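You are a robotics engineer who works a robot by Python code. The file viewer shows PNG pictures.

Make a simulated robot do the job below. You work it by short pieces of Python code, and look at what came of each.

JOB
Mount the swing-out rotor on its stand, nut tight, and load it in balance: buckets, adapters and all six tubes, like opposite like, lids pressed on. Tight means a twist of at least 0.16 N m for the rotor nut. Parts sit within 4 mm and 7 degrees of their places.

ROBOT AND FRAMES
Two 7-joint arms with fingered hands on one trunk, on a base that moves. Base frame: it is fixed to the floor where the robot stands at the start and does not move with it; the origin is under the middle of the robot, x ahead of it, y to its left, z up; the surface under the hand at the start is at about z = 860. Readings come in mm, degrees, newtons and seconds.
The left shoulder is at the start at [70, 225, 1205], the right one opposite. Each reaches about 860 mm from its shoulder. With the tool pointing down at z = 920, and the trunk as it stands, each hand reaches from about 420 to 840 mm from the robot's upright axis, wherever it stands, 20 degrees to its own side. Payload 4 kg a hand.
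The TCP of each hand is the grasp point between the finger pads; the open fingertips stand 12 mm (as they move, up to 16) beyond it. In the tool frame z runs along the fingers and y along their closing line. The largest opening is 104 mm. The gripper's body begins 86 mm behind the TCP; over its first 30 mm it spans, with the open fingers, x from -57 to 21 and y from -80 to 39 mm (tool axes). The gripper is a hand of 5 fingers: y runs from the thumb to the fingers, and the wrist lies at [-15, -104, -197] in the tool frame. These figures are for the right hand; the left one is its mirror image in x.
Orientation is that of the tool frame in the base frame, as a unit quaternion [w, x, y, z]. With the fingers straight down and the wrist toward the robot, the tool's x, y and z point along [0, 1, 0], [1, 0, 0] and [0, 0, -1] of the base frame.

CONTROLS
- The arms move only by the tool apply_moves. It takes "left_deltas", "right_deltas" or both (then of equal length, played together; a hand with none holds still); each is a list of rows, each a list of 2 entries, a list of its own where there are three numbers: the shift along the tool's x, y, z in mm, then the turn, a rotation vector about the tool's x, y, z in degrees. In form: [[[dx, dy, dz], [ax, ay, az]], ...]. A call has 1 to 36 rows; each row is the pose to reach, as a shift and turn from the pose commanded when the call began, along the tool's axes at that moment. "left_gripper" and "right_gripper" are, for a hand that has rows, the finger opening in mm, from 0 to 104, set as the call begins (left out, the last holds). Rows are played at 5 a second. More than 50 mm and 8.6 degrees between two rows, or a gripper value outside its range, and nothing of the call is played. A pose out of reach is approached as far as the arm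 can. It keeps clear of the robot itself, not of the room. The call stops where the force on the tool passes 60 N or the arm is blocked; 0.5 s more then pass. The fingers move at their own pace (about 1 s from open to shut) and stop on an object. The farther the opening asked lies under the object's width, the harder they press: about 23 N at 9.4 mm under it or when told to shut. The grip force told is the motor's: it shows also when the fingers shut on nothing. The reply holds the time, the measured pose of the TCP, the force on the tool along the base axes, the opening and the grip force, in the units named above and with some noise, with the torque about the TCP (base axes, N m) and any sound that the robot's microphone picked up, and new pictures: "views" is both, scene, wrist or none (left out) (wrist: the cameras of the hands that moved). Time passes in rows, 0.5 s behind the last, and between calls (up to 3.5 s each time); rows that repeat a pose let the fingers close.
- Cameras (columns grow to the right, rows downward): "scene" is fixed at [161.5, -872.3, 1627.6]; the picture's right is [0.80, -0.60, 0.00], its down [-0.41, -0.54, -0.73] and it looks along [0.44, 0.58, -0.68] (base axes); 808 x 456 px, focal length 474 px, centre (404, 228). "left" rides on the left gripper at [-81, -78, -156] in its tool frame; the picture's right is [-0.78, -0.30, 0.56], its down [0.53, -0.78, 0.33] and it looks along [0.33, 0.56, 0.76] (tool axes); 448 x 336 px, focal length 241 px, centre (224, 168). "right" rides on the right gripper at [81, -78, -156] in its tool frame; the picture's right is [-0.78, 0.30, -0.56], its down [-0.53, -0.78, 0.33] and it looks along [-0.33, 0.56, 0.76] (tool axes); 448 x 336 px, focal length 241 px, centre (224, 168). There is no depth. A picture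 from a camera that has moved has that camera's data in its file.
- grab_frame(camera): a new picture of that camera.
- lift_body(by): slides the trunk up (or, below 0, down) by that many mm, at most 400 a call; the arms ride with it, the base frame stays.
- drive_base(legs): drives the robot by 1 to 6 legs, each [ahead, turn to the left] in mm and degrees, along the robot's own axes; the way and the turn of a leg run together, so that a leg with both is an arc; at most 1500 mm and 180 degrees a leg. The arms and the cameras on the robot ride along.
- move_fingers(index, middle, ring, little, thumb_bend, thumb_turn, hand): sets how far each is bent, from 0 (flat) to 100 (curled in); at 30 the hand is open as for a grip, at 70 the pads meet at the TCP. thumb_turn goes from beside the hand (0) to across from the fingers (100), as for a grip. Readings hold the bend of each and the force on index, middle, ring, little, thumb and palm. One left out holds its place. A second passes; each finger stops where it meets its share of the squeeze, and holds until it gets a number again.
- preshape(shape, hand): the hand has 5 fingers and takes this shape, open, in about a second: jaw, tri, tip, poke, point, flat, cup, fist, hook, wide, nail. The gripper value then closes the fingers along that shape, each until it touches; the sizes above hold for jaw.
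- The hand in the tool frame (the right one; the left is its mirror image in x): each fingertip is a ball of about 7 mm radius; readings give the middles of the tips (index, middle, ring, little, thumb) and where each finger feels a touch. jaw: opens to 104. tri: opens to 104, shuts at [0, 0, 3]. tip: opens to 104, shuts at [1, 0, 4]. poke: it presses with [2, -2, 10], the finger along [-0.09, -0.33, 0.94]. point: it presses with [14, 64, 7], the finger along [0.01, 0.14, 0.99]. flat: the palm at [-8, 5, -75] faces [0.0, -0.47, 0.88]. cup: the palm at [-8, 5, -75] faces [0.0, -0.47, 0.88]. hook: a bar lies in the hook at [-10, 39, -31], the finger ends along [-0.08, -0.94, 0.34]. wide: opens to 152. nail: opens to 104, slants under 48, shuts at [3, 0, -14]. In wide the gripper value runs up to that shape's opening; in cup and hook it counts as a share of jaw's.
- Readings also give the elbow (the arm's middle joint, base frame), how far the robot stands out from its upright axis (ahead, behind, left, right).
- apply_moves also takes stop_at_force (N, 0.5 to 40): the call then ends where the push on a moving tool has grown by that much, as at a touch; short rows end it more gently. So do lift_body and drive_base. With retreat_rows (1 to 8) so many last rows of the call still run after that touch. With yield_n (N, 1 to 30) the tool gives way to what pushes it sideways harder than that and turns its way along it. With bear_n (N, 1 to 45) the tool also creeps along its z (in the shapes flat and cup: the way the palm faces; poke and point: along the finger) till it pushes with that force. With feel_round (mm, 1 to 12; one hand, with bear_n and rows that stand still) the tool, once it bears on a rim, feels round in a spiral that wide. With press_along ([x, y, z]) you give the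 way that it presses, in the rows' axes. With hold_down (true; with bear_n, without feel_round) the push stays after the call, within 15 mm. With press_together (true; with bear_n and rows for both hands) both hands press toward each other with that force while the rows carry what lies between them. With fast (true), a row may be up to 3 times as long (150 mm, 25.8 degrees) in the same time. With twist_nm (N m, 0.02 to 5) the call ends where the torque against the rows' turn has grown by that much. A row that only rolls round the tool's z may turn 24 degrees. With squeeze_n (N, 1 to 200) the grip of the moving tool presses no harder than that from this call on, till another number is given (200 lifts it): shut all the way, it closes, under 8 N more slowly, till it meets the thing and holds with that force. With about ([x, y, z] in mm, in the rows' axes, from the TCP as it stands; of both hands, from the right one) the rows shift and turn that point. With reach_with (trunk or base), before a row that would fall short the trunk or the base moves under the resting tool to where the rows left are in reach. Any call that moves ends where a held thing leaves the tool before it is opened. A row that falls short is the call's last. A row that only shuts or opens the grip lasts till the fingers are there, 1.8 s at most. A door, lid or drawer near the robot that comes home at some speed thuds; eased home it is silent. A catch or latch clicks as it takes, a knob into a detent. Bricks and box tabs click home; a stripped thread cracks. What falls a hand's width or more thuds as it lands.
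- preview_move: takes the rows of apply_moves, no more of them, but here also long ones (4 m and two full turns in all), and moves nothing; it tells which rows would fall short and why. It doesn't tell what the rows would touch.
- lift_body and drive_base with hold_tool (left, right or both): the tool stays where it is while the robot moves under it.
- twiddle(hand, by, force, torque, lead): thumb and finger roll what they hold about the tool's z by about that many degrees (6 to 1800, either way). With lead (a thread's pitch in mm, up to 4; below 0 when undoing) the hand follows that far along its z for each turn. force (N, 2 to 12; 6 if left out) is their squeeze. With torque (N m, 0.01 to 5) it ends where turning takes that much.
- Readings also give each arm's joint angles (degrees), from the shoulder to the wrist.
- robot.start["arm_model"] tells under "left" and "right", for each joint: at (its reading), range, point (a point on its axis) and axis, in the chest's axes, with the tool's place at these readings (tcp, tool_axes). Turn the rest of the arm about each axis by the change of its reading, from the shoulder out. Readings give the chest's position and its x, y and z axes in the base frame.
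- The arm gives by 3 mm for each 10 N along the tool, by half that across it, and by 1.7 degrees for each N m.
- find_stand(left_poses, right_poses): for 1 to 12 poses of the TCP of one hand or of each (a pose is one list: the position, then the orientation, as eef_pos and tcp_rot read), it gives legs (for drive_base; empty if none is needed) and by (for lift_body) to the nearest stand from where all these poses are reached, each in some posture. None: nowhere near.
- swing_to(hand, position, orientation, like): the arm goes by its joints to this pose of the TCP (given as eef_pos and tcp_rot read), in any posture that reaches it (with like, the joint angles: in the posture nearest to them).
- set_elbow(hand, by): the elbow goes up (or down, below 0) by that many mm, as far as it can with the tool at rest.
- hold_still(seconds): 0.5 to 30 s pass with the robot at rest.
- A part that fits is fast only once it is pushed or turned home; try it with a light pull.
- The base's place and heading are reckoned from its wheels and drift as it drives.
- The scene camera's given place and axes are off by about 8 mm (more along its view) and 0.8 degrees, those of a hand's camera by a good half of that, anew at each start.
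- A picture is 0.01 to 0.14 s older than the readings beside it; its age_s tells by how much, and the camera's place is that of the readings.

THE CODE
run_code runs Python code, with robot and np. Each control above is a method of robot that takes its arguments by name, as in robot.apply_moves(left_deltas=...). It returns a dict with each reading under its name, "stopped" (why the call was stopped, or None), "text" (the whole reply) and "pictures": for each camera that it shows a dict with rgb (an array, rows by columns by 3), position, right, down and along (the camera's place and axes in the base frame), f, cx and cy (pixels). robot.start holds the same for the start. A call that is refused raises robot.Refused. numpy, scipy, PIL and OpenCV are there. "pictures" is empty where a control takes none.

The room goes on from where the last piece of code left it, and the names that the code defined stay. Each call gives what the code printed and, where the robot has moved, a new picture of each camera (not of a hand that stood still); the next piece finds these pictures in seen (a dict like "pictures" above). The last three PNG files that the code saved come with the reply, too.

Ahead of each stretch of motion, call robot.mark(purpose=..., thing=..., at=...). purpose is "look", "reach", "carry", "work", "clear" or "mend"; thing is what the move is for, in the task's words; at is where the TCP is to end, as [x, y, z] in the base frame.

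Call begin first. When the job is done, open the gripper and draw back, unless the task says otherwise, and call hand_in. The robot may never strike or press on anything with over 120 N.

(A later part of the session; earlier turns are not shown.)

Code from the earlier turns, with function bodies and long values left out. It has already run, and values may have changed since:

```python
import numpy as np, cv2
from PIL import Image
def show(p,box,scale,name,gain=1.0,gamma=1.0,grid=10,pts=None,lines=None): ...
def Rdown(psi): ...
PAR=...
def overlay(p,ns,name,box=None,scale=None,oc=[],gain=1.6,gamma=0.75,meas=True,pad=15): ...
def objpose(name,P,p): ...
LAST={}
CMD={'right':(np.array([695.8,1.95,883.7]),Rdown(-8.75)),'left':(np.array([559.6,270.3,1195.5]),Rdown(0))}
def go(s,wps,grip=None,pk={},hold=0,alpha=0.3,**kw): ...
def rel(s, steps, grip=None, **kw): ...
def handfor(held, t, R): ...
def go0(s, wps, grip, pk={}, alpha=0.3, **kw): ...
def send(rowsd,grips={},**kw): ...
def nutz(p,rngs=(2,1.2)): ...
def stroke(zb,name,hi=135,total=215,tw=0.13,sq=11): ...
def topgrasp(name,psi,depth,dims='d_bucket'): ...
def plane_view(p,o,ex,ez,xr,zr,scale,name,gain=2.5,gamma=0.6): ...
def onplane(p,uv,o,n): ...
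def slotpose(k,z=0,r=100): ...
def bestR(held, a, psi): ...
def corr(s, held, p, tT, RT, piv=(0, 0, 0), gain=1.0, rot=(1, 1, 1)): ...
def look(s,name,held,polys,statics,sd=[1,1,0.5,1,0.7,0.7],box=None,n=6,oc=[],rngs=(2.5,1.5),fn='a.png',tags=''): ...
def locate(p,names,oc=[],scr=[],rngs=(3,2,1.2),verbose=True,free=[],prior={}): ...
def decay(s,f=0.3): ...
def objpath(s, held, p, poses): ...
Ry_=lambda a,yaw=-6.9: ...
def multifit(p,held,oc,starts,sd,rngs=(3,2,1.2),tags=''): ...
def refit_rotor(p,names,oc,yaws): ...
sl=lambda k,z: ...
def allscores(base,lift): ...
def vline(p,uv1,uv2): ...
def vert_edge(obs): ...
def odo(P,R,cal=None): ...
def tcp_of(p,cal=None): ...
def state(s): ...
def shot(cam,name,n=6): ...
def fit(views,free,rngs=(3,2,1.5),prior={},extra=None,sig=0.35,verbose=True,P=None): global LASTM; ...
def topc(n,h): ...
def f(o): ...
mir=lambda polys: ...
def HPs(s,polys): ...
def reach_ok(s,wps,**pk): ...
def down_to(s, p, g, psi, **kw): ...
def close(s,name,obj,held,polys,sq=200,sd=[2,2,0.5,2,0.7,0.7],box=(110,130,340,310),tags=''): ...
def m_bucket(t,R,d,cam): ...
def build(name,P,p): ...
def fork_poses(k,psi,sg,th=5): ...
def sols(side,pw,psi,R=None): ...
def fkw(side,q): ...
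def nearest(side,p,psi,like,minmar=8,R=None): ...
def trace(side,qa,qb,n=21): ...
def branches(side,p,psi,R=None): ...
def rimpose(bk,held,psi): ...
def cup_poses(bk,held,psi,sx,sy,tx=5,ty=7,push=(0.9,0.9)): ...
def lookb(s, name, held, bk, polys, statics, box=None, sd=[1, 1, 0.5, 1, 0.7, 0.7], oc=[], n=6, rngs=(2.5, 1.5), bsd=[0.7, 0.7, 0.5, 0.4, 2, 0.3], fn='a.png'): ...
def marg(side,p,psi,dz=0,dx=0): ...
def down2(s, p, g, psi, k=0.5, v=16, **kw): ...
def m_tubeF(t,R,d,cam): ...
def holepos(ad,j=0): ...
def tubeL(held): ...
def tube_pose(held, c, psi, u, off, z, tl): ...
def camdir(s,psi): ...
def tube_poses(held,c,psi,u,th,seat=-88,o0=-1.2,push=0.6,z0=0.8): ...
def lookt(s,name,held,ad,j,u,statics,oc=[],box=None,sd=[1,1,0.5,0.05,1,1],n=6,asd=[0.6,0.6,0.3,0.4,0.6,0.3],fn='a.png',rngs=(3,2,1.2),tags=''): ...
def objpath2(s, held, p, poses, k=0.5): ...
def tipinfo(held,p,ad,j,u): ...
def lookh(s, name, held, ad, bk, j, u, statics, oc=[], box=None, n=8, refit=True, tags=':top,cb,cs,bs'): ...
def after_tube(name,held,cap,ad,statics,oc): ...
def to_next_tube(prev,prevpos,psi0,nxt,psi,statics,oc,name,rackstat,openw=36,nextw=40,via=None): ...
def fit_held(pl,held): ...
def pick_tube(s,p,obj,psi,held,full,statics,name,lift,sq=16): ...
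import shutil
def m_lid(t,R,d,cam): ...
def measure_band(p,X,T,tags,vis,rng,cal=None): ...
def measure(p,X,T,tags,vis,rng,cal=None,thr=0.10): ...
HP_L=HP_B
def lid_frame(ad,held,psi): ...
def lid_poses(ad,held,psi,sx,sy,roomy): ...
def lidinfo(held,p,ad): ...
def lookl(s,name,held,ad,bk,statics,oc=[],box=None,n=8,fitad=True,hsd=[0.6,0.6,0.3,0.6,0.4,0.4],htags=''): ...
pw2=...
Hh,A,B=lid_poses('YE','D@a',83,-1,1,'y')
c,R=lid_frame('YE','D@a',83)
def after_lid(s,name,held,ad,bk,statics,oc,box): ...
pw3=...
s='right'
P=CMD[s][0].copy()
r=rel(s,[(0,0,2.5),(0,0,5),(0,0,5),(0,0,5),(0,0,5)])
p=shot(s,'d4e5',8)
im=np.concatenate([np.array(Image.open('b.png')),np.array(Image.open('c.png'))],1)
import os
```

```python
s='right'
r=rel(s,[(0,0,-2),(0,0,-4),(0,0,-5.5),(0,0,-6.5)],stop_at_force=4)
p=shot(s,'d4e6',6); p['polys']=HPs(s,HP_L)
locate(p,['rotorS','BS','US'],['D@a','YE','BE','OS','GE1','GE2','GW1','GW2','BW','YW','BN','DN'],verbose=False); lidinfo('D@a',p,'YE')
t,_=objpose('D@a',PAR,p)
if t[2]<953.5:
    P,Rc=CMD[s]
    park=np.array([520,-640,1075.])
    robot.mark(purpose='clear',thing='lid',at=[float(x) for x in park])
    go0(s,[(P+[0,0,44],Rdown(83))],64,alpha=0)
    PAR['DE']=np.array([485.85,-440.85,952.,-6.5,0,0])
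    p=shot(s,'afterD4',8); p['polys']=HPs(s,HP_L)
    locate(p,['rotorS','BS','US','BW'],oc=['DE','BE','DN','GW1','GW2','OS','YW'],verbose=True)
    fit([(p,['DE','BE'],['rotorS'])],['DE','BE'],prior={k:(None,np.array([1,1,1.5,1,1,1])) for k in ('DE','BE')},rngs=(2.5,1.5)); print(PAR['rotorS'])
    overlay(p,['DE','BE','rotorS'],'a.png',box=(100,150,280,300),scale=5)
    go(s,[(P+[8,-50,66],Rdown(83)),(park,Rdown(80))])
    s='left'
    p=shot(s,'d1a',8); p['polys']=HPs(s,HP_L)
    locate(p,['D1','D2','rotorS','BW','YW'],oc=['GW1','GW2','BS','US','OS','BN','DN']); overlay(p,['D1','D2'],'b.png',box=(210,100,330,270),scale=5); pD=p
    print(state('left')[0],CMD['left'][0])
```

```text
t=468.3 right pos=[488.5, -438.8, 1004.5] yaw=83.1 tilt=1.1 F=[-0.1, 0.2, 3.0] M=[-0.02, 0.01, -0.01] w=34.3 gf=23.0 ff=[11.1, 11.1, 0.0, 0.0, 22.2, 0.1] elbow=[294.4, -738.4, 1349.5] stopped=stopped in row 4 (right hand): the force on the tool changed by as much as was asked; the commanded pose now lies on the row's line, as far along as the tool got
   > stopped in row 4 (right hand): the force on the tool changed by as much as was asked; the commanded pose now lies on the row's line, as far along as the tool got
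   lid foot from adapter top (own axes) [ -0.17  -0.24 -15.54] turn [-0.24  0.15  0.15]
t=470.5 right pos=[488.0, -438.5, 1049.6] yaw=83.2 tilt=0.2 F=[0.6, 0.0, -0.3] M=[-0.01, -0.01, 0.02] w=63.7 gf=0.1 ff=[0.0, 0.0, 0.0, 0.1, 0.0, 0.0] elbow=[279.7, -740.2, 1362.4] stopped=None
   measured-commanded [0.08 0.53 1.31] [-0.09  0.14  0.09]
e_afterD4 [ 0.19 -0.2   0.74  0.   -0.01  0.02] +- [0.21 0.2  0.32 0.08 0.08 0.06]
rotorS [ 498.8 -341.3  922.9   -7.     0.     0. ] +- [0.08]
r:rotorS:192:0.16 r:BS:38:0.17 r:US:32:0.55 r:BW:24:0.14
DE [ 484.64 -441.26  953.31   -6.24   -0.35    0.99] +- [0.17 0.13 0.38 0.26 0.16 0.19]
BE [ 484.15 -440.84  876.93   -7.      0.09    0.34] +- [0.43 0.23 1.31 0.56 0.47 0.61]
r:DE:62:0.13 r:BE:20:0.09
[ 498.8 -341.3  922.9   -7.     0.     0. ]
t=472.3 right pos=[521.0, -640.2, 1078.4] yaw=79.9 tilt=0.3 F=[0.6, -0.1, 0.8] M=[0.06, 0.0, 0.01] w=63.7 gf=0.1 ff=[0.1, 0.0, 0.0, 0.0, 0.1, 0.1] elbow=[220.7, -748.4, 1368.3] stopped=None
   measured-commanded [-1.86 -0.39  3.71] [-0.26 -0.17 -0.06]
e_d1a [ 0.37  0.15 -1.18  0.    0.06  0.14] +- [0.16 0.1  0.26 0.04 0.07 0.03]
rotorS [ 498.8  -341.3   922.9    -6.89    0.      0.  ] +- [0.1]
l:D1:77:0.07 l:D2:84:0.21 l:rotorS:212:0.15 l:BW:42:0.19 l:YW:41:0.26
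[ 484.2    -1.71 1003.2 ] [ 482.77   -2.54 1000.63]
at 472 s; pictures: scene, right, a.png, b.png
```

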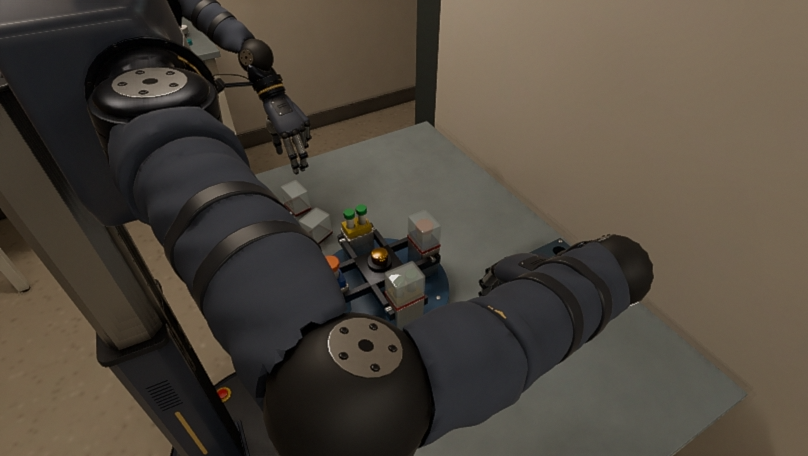

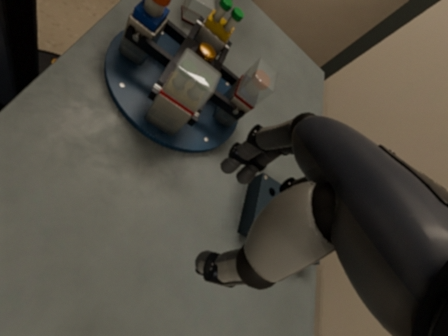

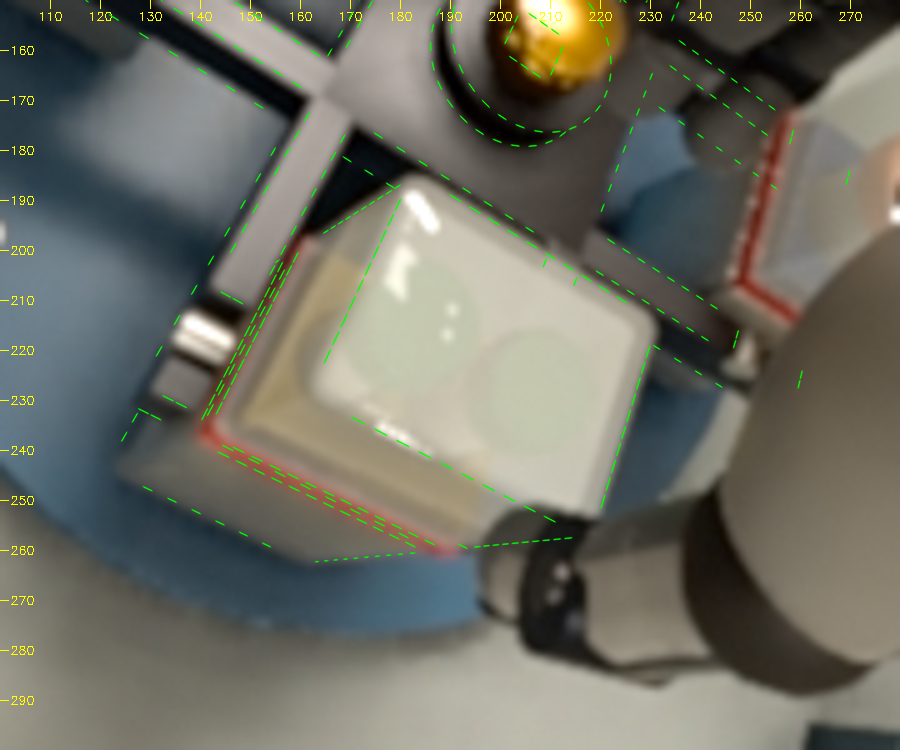

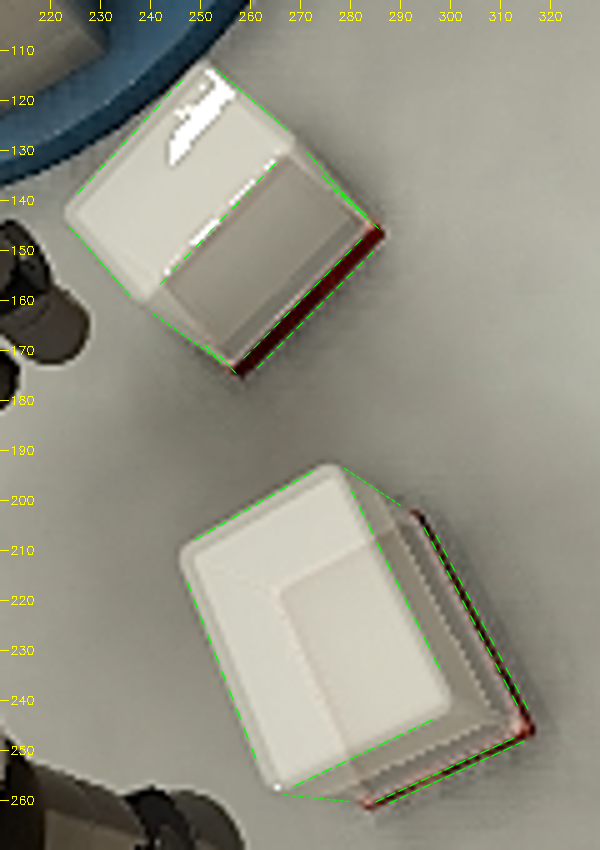

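```python
s='left'
psiD=-87.6; gD=topgrasp('D1',psiD,8.5,'d_lid')+Rdown(psiD)@[0,1.5,0]; print(gD)
robot.mark(purpose='reach',thing='lid',at=[float(x) for x in gD])
r=down2(s,pD,gD,psiD,k=0.4,v=20,grip=79,stop_at_force=5)
if r['stopped'] is None:
    pc=close(s,'d1c','D1','D@a',HP_L,sq=200,box=(170,150,320,280),sd=[2,2,0.4,2,0.5,0.5])
    Hh,A,B=lid_poses('US','D@a',-97,-1,1,'x')
    hv=handfor('D@a',*Hh[0]); print(hv[0])
    P,Rc=CMD[s]
    wps=[(P+[6,0,70],Rc),(np.array([525,-110,1076.]),Rdown(-92)),(hv[0]+[35,50,10],hv[1]),hv]
    print(reach_ok(s,wps+[handfor('D@a',*B[-1])],blend=50))
```

```text
[481.18  -4.83 913.78]
t=476.2 left pos=[483.6, -1.6, 916.2] yaw=-87.8 tilt=0.3 F=[0.2, -0.8, 0.5] M=[-0.01, -0.02, 0.01] w=79.7 gf=0.1 ff=[0.0, 0.1, 0.1, 0.0, 0.0, 0.0] elbow=[412.3, 327.0, 1311.3] stopped=None
   measured-commanded [0.71 2.23 1.54] [ 0.05  0.26 -0.3 ]
t=477.9 left pos=[483.6, -1.4, 916.4] yaw=-87.8 tilt=0.2 F=[0.4, -0.1, 0.1] M=[-0.01, -0.03, 0.0] w=52.5 gf=22.7 ff=[6.5, 8.1, 0.0, 0.0, 14.6, 0.0] elbow=[416.5, 326.7, 1309.4] stopped=None
   measured-commanded [0.75 2.41 1.7 ] [ 0.07  0.21 -0.3 ]
[[-8.2, 28.0, 4.9], [9.0, 27.7, 4.1], None, None, [-0.2, -30.3, 3.1]] [[-7.8, 32.8, 4.7], [8.6, 32.7, 3.4], [24.3, -6.8, -56.6], [35.8, -7.0, -63.9], [0.3, -35.4, 3.1]]
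[  0.51   0.3  -53.66   0.3    0.2   -0.08]
D@a [ -1.26   1.51 -53.8    0.79   0.93  -0.45] +- [0.13 0.14 0.37 0.22 0.12 0.2 ]
l:D@a:42:0.06
[ 400.69 -326.09 1068.73]
True
at 478 s; pictures: scene, left, a.png
```

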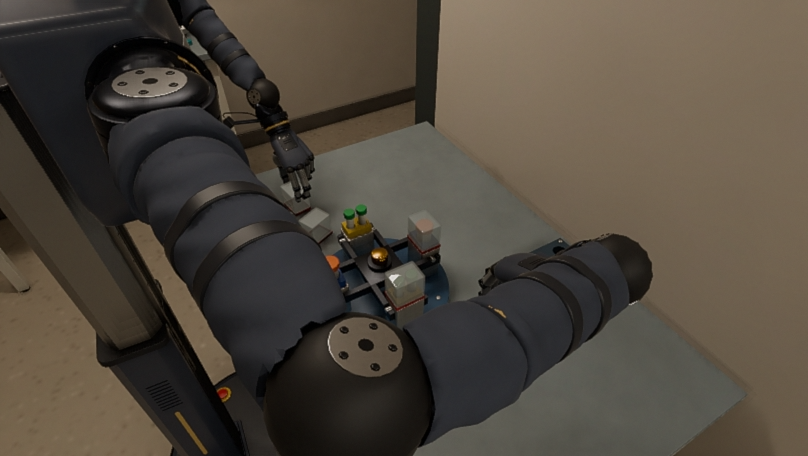

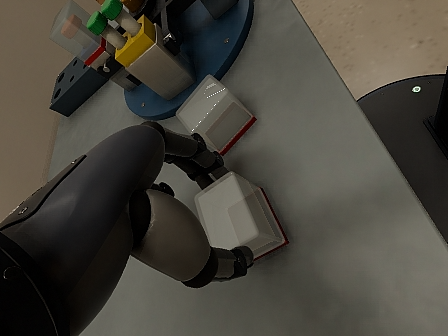

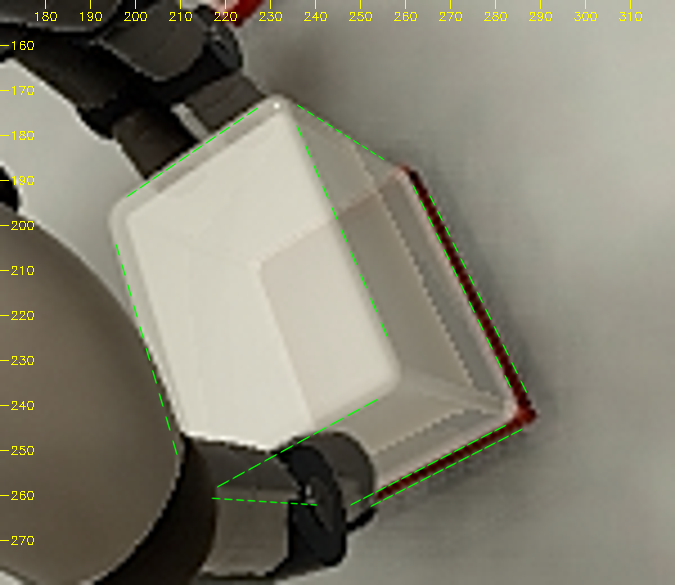

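```python
s='left'
robot.mark(purpose='carry',thing='lid',at=[float(x) for x in handfor('D@a',*B[-2])[0]])
wps=[(P+[6,0,75],Rc),(np.array([525,-100,1080.]),Rdown(-92)),(hv[0]+[35,50,12],hv[1]),hv]
if reach_ok(s,wps,blend=50):
    go(s,wps,pk=dict(blend=50))
    PAR['BS'][2]=877.2
    pw=lookl(s,'d1s','D@a','US','BS',['rotorS'],oc=['OS','BE','DE','GW1','GW2','BW','YW','BN','DN'],box=(180,160,350,300))
```

```text
t=481.0 left pos=[403.9, -327.5, 1068.9] yaw=-98.0 tilt=5.3 F=[-0.3, 0.9, -0.5] M=[-0.04, -0.01, -0.01] w=47.9 gf=22.7 ff=[10.7, 11.3, 0.0, 0.0, 22.1, 0.1] elbow=[577.6, 67.9, 1217.1] stopped=None
   measured-commanded [ 1.14 -0.45  1.2 ] [ 0.01  0.09 -0.07]
US [ 399.5  -329.73  880.61   82.54   -0.01   -0.05] +- [0.34 0.28 0.15 0.26 0.22 0.17]
BS [ 398.89 -329.25  877.15   82.68    0.58   -0.1 ] +- [0.17 0.22 0.29 0.23 0.17 0.15]
l:US:24:0.12 l:BS:37:0.10
D@a [ -0.74   1.6  -53.77   0.45   1.17  -0.68] +- [0.12 0.14 0.29 0.23 0.13 0.25]
l:D@a:42:0.06
   held moved [ 0.52  0.09  0.03 -0.34  0.24 -0.23] adapter top moved [-0.03 -0.31  0.01] e [ 0.15  0.28  0.48 -0.03 -0.02 -0.01] rotor -7.11
   lid foot from adapter top (own axes) [ 0.51  1.28 48.27] turn [-1.55 -5.28 -0.25]
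at 481 s; pictures: scene, left, a.png, b.png
```

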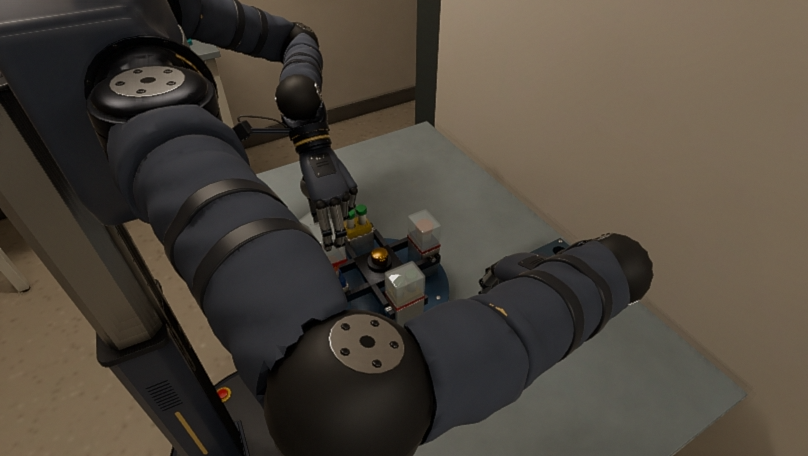

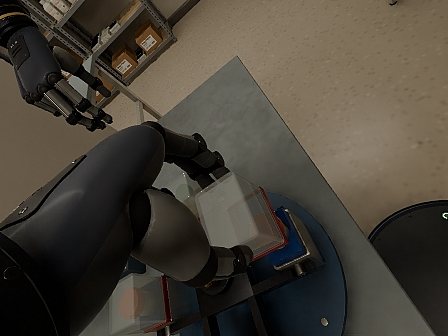

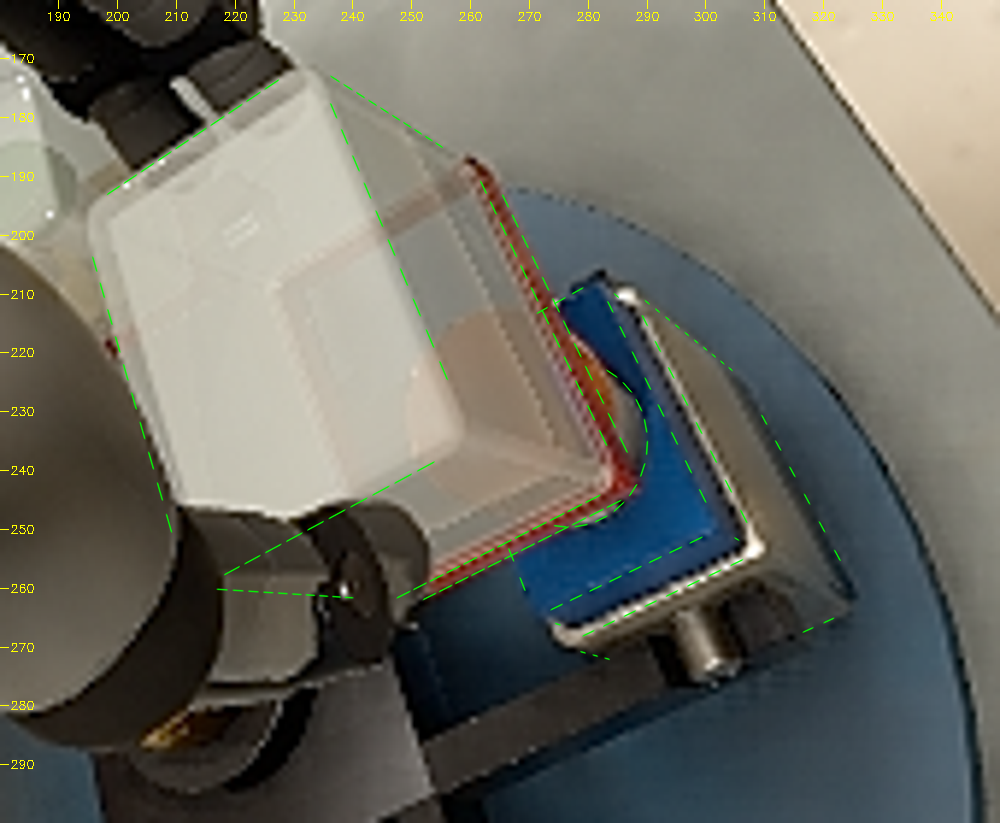

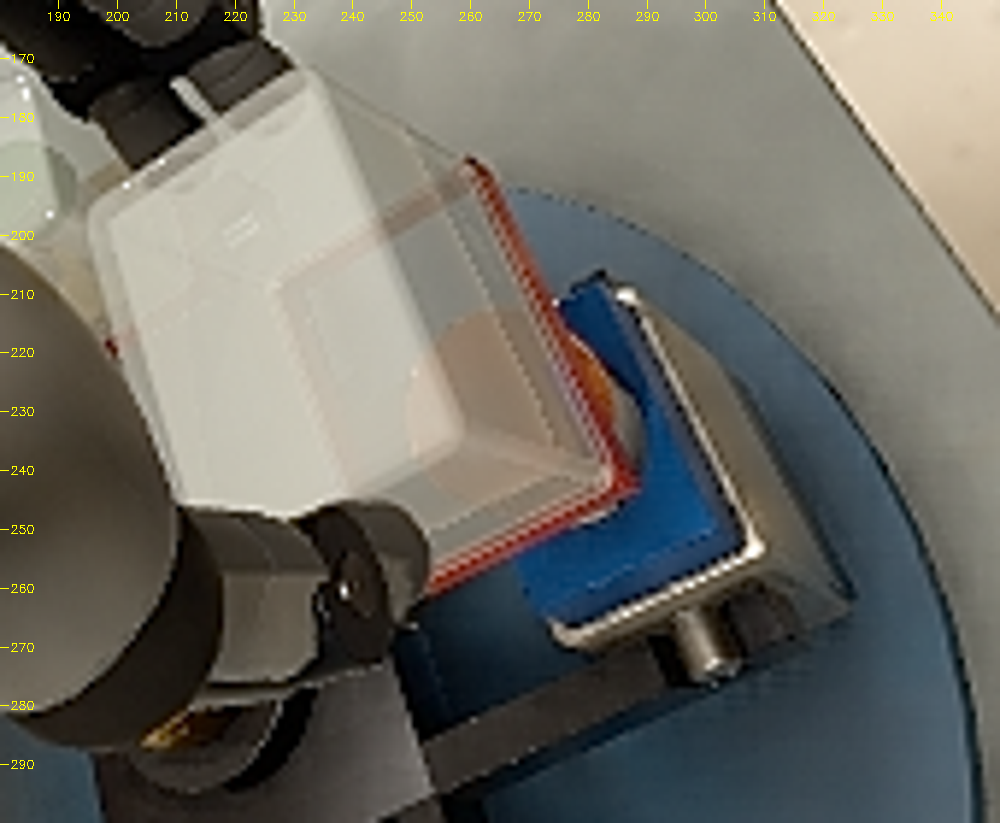

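```python
s='left'
Hh,A,B=lid_poses('US','D@a',-97,-1,1,'x')
OCS=['OS','BE','DE','GW1','GW2','BW','YW','BN','DN']
r=go(s,objpath2(s,'D@a',pw,[(A[0][0]+[0,0,4],A[0][1]),A[1]]),pk=dict(v=4.5,w=2,blend=2),alpha=0,stop_at_force=2.5)
pw2=lookl(s,'d1s2','D@a','US','BS',['rotorS'],oc=OCS,box=(225,175,325,280),fitad=False,n=10,hsd=[0.02]*6)
```

```text
t=483.8 left pos=[405.3, -324.2, 1024.5] yaw=-97.9 tilt=5.4 F=[0.6, 0.2, -0.5] M=[-0.01, -0.02, -0.05] w=47.6 gf=23.1 ff=[10.8, 11.6, 0.0, 0.1, 22.4, 0.0] elbow=[564.7, 79.6, 1196.8] stopped=None
   measured-commanded [2.71 0.81 0.47] [-0.12  0.29 -0.3 ]
D@a [ -0.75   1.59 -53.77   0.45   1.18  -0.68] +- [0.02 0.02 0.02 0.02 0.02 0.02]
l:D@a:39:0.80
   held moved [-0.01 -0.01 -0.01  0.    0.01 -0.  ] adapter top moved [0. 0. 0.] e [ 0.08  0.39  0.08 -0.01  0.04  0.01] rotor -7.07
   lid foot from adapter top (own axes) [-2.78  1.87  3.28] turn [-2.04 -5.14 -0.21]
at 484 s; pictures: scene, left, a.png, b.png
```

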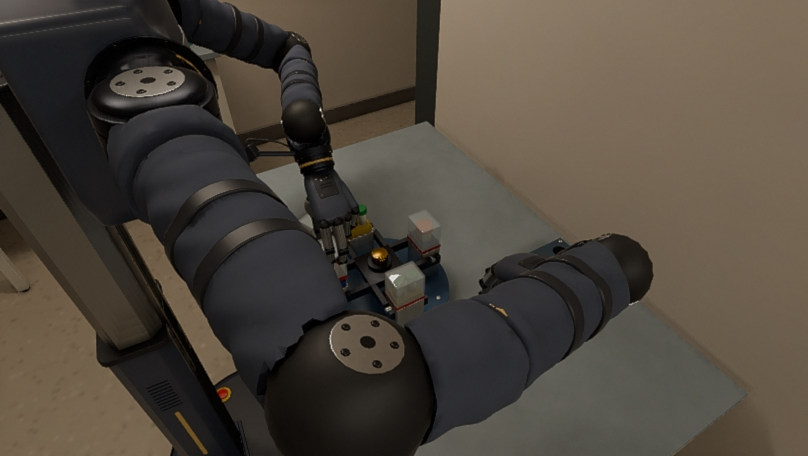

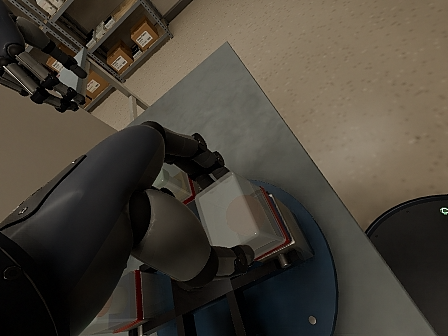

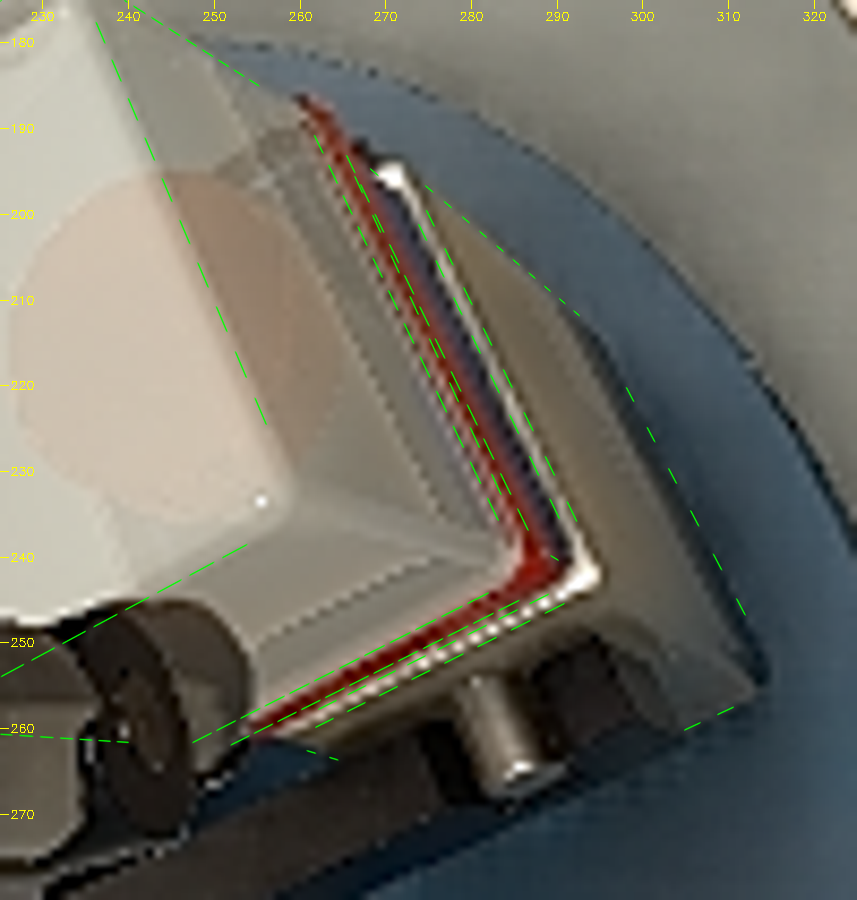

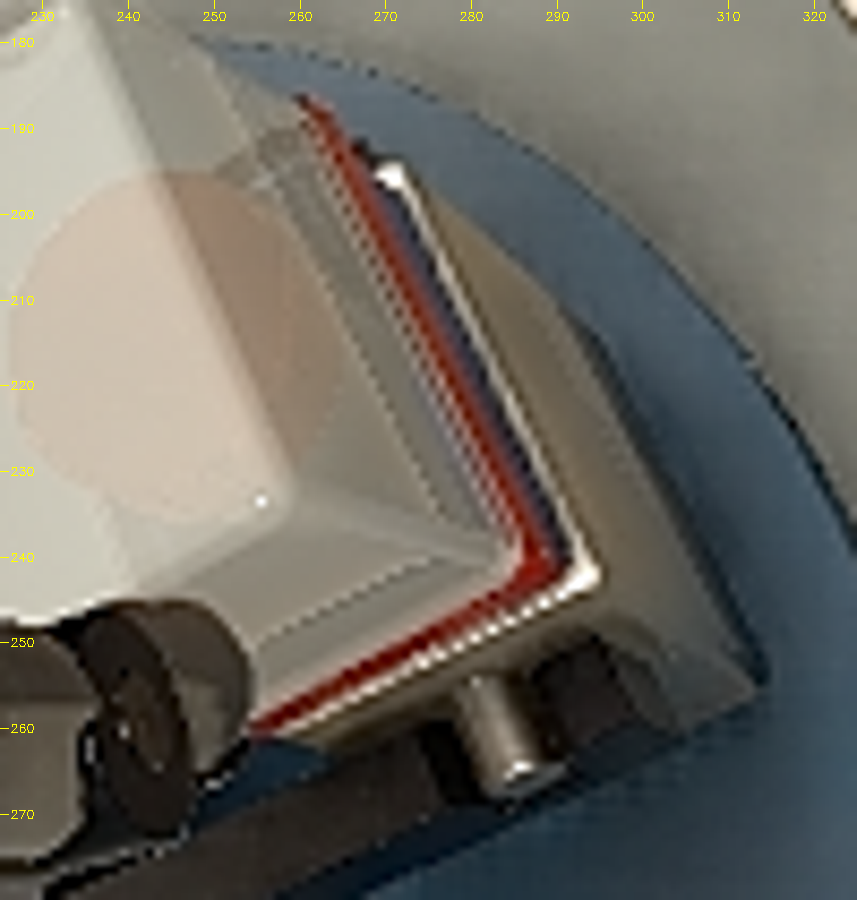

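```python
s='left'
h0=PAR['D@a'].copy(); b0=PAR['BS'].copy()
fit([(pw2,['D@a'])],['D@a'],prior={'D@a':(None,np.array([1,1,0.3,1,1,1]))},rngs=(2.5,2,1.2))
fit([(pw2,['BS'],['D@a','US','rotorS'])],['BS'],prior={'BS':(None,np.array([0.5,0.5,0.2,0.3,1.5,0.2]))},rngs=(2,1.2))
print(PAR['D@a']-h0,PAR['BS']-b0); lidinfo('D@a',pw2,'US')
overlay(pw2,['D@a','BS'],'a.png',box=(190,160,325,280),scale=7.5,oc=['rotorS','US'])
```

```text
D@a [ -1.58   0.51 -53.89   1.06   0.34  -0.36] +- [0.12 0.13 0.29 0.24 0.13 0.25]
l:D@a:44:0.08
BS [ 398.87 -329.19  877.14   82.68    0.67   -0.16] +- [0.16 0.2  0.2  0.22 0.15 0.14]
l:BS:35:0.10
[-0.83 -1.08 -0.11  0.61 -0.83  0.33] [-0.02  0.06 -0.01 -0.01  0.09 -0.06]
   lid foot from adapter top (own axes) [-3.62  0.79  3.16] turn [-2.9  -4.79  0.37]
at 484 s; pictures: a.png
```

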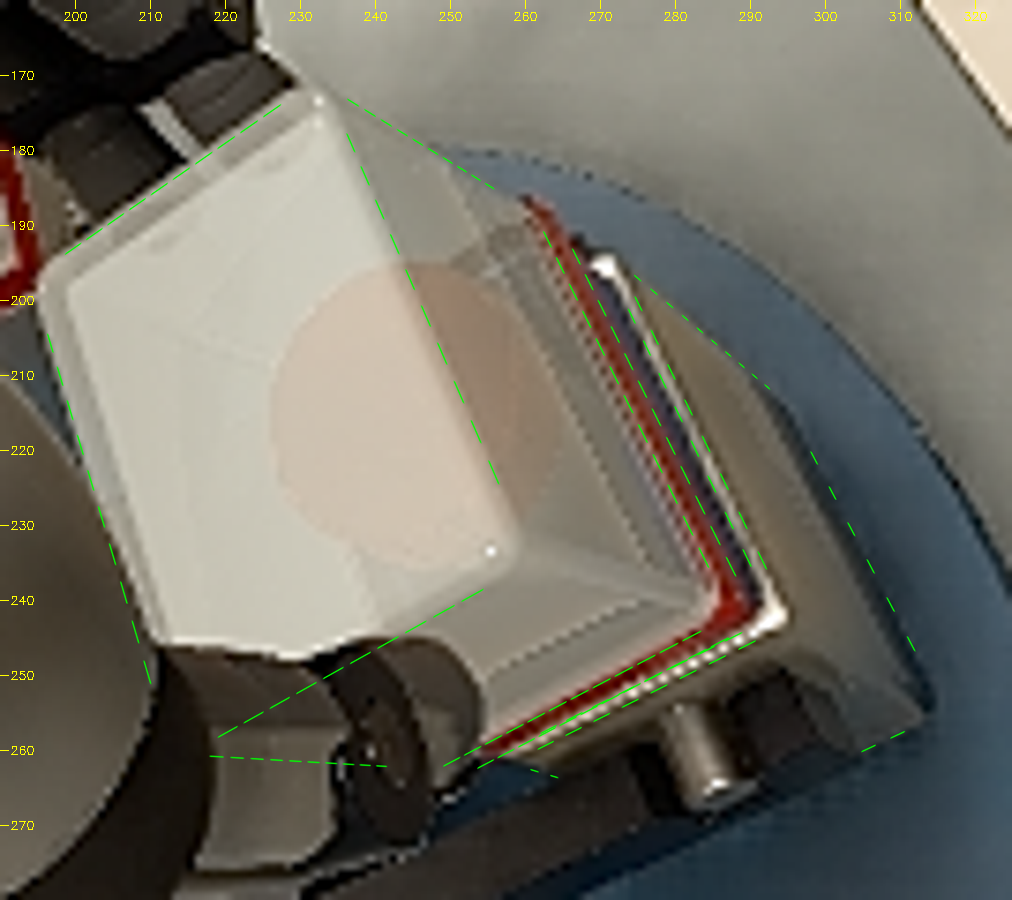

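```python
s='left'
PAR['D@a'][0]=-1.25; PAR['D@a'][3]=0.85
Hh,A,B=lid_poses('US','D@a',-97,-1,1,'x')
r=go(s,objpath(s,'D@a',pw2,B),pk=dict(v=3,w=1.3,blend=0.4),alpha=0,stop_at_force=3.5)
pw3=after_lid(s,'d1s3','D@a','US','BS',['rotorS'],OCS,(190,160,320,280))
```

```text
t=486.6 left pos=[401.4, -330.0, 1005.7] yaw=-98.1 tilt=0.3 F=[0.1, -0.3, 1.6] M=[-0.05, 0.01, 0.02] w=47.3 gf=23.0 ff=[11.1, 11.9, 0.0, 0.0, 22.8, 0.0] elbow=[561.9, 49.8, 1187.0] stopped=stopped in row 11 (left hand): the force on the tool changed by as much as was asked; the commanded pose now lies on the row's line, as far along as the tool got
   > heard: snap
   > stopped in row 11 (left hand): the force on the tool changed by as much as was asked; the commanded pose now lies on the row's line, as far along as the tool got
   lid foot from adapter top (own axes) [  0.13  -0.06 -15.71] turn [ 0.27 -0.2   0.1 ]
[ 498.8  -341.3   922.9    -6.96    0.      0.  ]
at 487 s; pictures: scene, left, a.png
```

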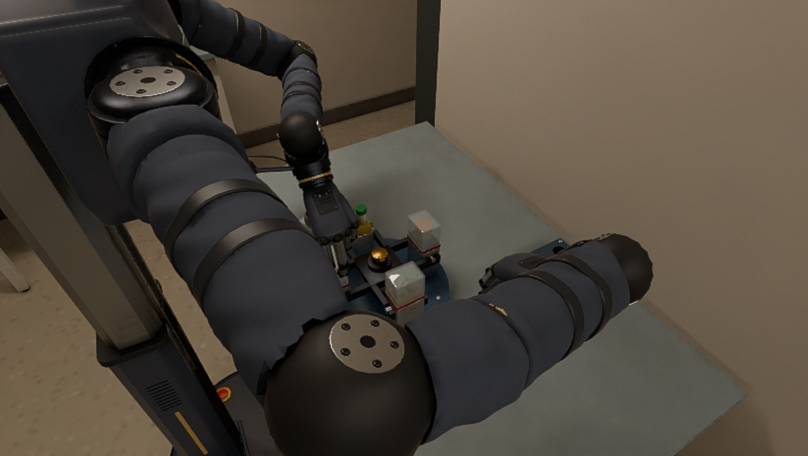

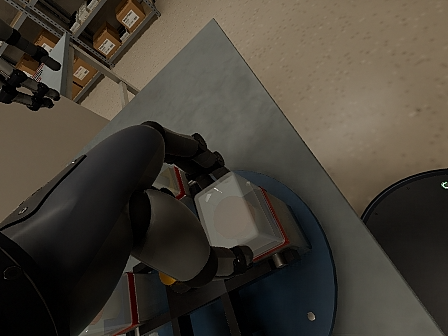

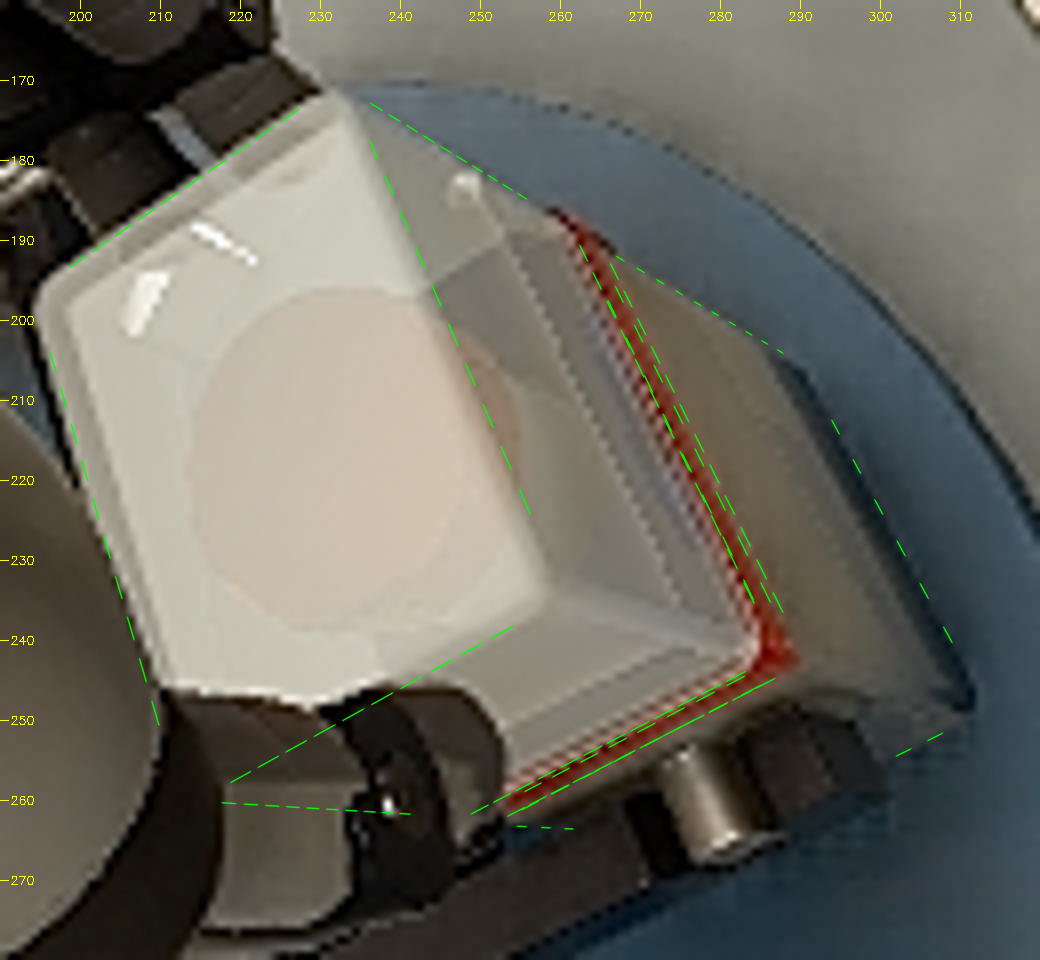

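```python
s='left'
P,Rc=CMD[s]
psiD=-72.4; gD=topgrasp('D2',psiD,8.5,'d_lid')+Rdown(psiD)@[0,1.5,0]; print(gD)
wps=[(np.array([470,-240,1048.]),Rdown(-90)),(np.array([485,-130,1035.]),Rdown(-76)),(gD+[0,0,55],Rdown(psiD))]
ok=reach_ok(s,[(P+[0,0,44],Rdown(-97))]+wps+[(gD,Rdown(psiD))],w=8.4); print(ok)
if ok:
    robot.mark(purpose='clear',thing='lid',at=[float(x) for x in P+[0,0,44]])
    go0(s,[(P+[0,0,44],Rdown(-97))],77,alpha=0)
    PAR['DS']=np.array([399.5,-329.5,952.,82.6,0,0])
    p=shot(s,'afterD1',8); p['polys']=HPs(s,HP_L)
    locate(p,['rotorS','BS'],oc=['DS','BE','DE','DN','BN','GW1','GW2','YW'],verbose=True)
    fit([(p,['DS','BS'],['rotorS'])],['DS','BS'],prior={k:(None,np.array([1,1,1.5,1,1,1])) for k in ('DS','BS')},rngs=(2.5,1.5)); print(PAR['rotorS'])
    overlay(p,['DS','BS','rotorS'],'a.png',box=(180,150,360,300),scale=5)
    robot.mark(purpose='reach',thing='lid',at=[float(x) for x in gD])
    go(s,wps,grip=64,pk=dict(blend=40))
    p=shot(s,'d2a',6); p['polys']=HPs(s,HP_L)
    locate(p,['D2','rotorS','BW','YW'],oc=['GW1','GW2']); overlay(p,['D2'],'b.png',box=(190,170,330,290),scale=7); pD=p; print(LAST['r']['left_joint angles'],LAST['r']['chest position'])
```

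```text
[ 470.92 -123.96  913.78]
True
t=488.8 left pos=[400.1, -331.5, 1051.3] yaw=-97.1 tilt=0.4 F=[-0.2, -0.5, -0.4] M=[-0.03, 0.04, -0.01] w=79.1 gf=0.0 ff=[0.0, 0.1, 0.1, 0.0, 0.0, 0.1] elbow=[574.7, 42.3, 1200.5] stopped=None
   measured-commanded [-1.07 -0.98  1.43] [ 0.26  0.02 -0.18]
e_afterD1 [-0.09  0.37  0.29  0.03  0.01  0.04] +- [0.21 0.25 0.34 0.09 0.08 0.08]
rotorS [ 498.8  -341.3   922.9    -6.95    0.      0.  ] +- [0.1]
l:rotorS:139:0.12 l:BS:30:0.28
DS [ 399.28 -329.62  953.24   82.67   -0.18    0.05] +- [0.12 0.13 0.35 0.2  0.13 0.14]
BS [ 399.17 -328.99  876.58   83.16   -0.66    0.66] +- [0.23 0.35 1.16 0.37 0.2  0.23]
l:DS:86:0.09 l:BS:34:0.07
[ 498.8  -341.3   922.9    -6.95    0.      0.  ]
t=491.6 left pos=[471.6, -122.6, 971.8] yaw=-72.4 tilt=0.4 F=[0.3, 0.4, 0.5] M=[0.0, -0.02, -0.01] w=65.2 gf=0.2 ff=[0.0, 0.0, 0.1, 0.1, 0.0, 0.0] elbow=[455.6, 279.5, 1241.8] stopped=None
   measured-commanded [-1.39  1.31  4.07] [ 0.47 -0.17 -0.08]
e_d2a [-1.03 -0.79 -0.44 -0.03  0.1   0.04] +- [0.15 0.1  0.22 0.05 0.07 0.04]
rotorS [ 498.8  -341.3   922.9    -6.88    0.      0.  ] +- [0.08]
l:D2:67:0.07 l:rotorS:210:0.18 l:BW:21:0.30 l:YW:22:0.31
[39.8, 60.8, -92.0, 137.8, 22.0, -45.7, 28.3] [187.0, -182.9, 1379.8]
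at 492 s; pictures: scene, left, a.png, b.png
```

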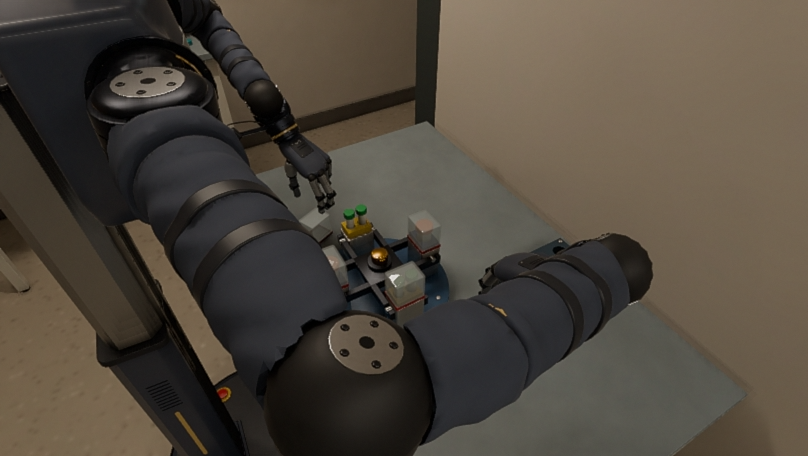

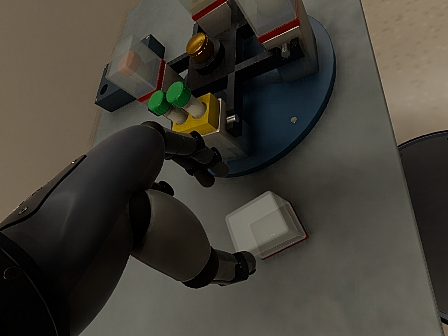

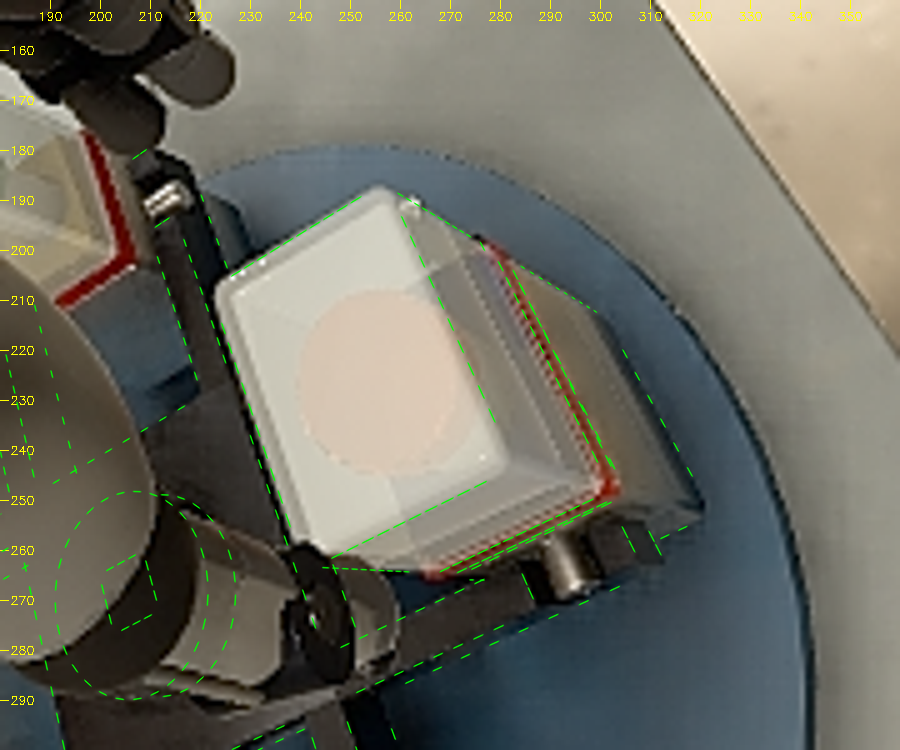

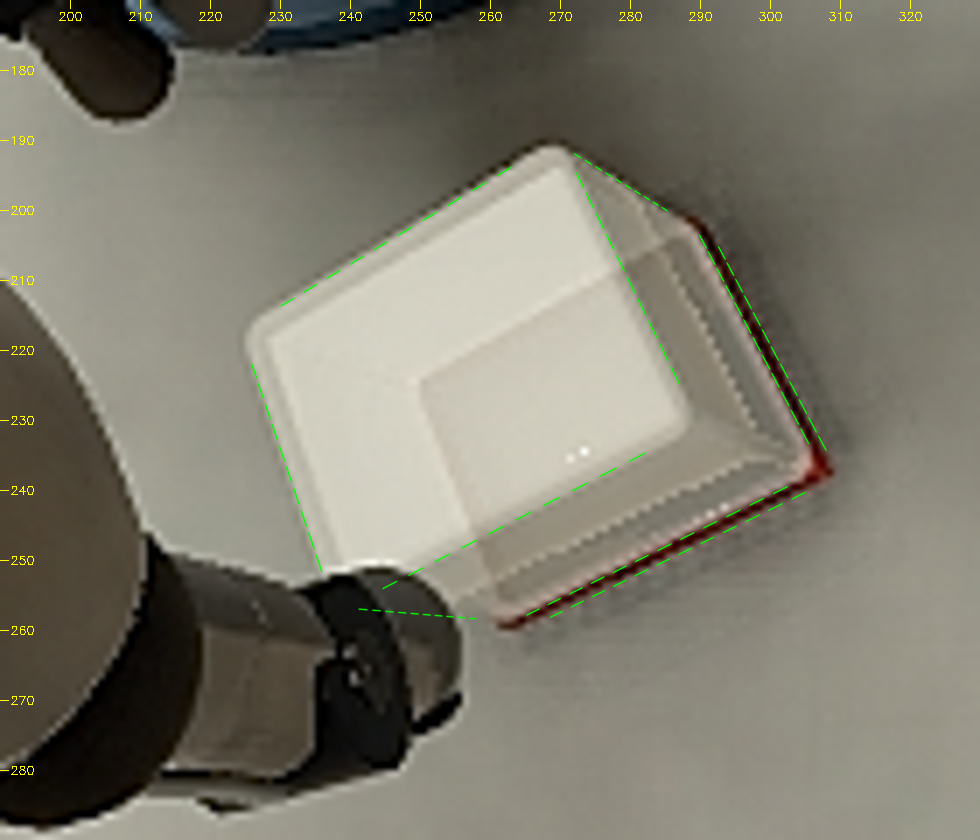

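```python
s='left'
r=down2(s,pD,gD,psiD,k=0.4,stop_at_force=5)
if r['stopped'] is None:
    pc=close(s,'d2c','D2','D@a',HP_L,sq=200,box=(170,150,320,280),sd=[2,2,0.4,2,0.5,0.5]); shutil.copy('a.png','c.png')
    if min(LAST['r']['left_finger forces'][:2])>5:
        Hh,A,B=lid_poses('YW','D@a',-97,1,1,'y')
        hv=handfor('D@a',Hh[0][0]+[0,0,3],Hh[0][1]); print(hv[0])
        P,Rc=CMD[s]
        wps=[(P+[8,0,70],Rdown(-75)),(np.array([512,-150,1078.]),Rdown(-90)),(hv[0]+[2,30,8],hv[1]),hv]
        robot.mark(purpose='carry',thing='lid',at=[float(x) for x in handfor('D@a',*B[-2])[0]])
        OCW=['GW1','GW2','DS','BE','DE','BN','DN']
        if reach_ok(s,wps+[handfor('D@a',*B[-1])]):
            go(s,wps)
            pw=lookl(s,'d2w','D@a','YW','BW',['rotorS','BS'],oc=OCW,box=(180,160,350,300))
```

```text
t=494.3 left pos=[474.1, -121.7, 917.4] yaw=-72.4 tilt=0.4 F=[0.6, 0.4, 0.2] M=[0.0, 0.0, -0.01] w=65.2 gf=0.0 ff=[0.0, 0.0, 0.0, 0.0, 0.0, 0.1] elbow=[449.3, 269.7, 1224.1] stopped=None
   measured-commanded [-0.69  1.27  4.3 ] [ 0.42 -0.13 -0.09]
t=496.0 left pos=[474.2, -121.6, 917.7] yaw=-72.4 tilt=0.6 F=[0.0, 0.0, 0.1] M=[0.01, 0.01, -0.01] w=36.9 gf=23.5 ff=[10.3, 10.0, 0.0, 0.0, 20.4, 0.0] elbow=[449.3, 269.7, 1224.1] stopped=None
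   measured-commanded [-0.55  1.33  4.57] [ 0.47 -0.17 -0.08]
[[-9.0, 20.5, 4.7], [9.1, 19.9, 3.5], None, None, [-0.1, -24.1, 2.7]] [[-9.1, 24.4, 4.0], [9.2, 24.3, 3.5], [25.1, -7.1, -58.2], [35.5, -8.6, -63.3], [-0.7, -30.2, 2.8]]
[  0.09  -1.76 -55.18  90.04  -0.39   0.3 ]
D@a [ -2.06  -2.04 -54.78  90.32  -0.15   0.46] +- [0.14 0.12 0.34 0.24 0.17 0.12]
l:D@a:52:0.12
[ 513.09 -237.57 1072.71]
t=498.3 left pos=[516.4, -236.9, 1072.4] yaw=-97.3 tilt=6.3 F=[-0.3, -0.2, -0.4] M=[0.01, 0.0, 0.02] w=34.0 gf=23.1 ff=[11.5, 11.5, 0.0, 0.0, 22.9, 0.0] elbow=[562.0, 192.0, 1280.2] stopped=None
   measured-commanded [ 0.81 -0.23  1.23] [0.3  0.12 0.12]
YW [ 510.28 -241.57  880.71   -7.45    0.02    0.15] +- [0.27 0.35 0.15 0.24 0.22 0.17]
BW [ 509.63 -241.52  876.78   -7.23    0.07    0.41] +- [0.19 0.24 0.29 0.24 0.2  0.15]
l:YW:21:0.04 l:BW:33:0.08
D@a [ -2.    -2.29 -54.72  90.6   -0.44   0.67] +- [0.12 0.11 0.26 0.22 0.16 0.11]
l:D@a:53:0.06
   held moved [ 0.06 -0.24  0.07  0.29 -0.29  0.22] adapter top moved [0.6  0.07 0.03] e [ 0.18 -0.32  0.03  0.04 -0.01 -0.15] rotor -7.24
   lid foot from adapter top (own axes) [ 0.1   0.08 50.18] turn [-6.62  1.81  0.4 ]
at 498 s; pictures: scene, left, c.png, a.png, b.png
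```

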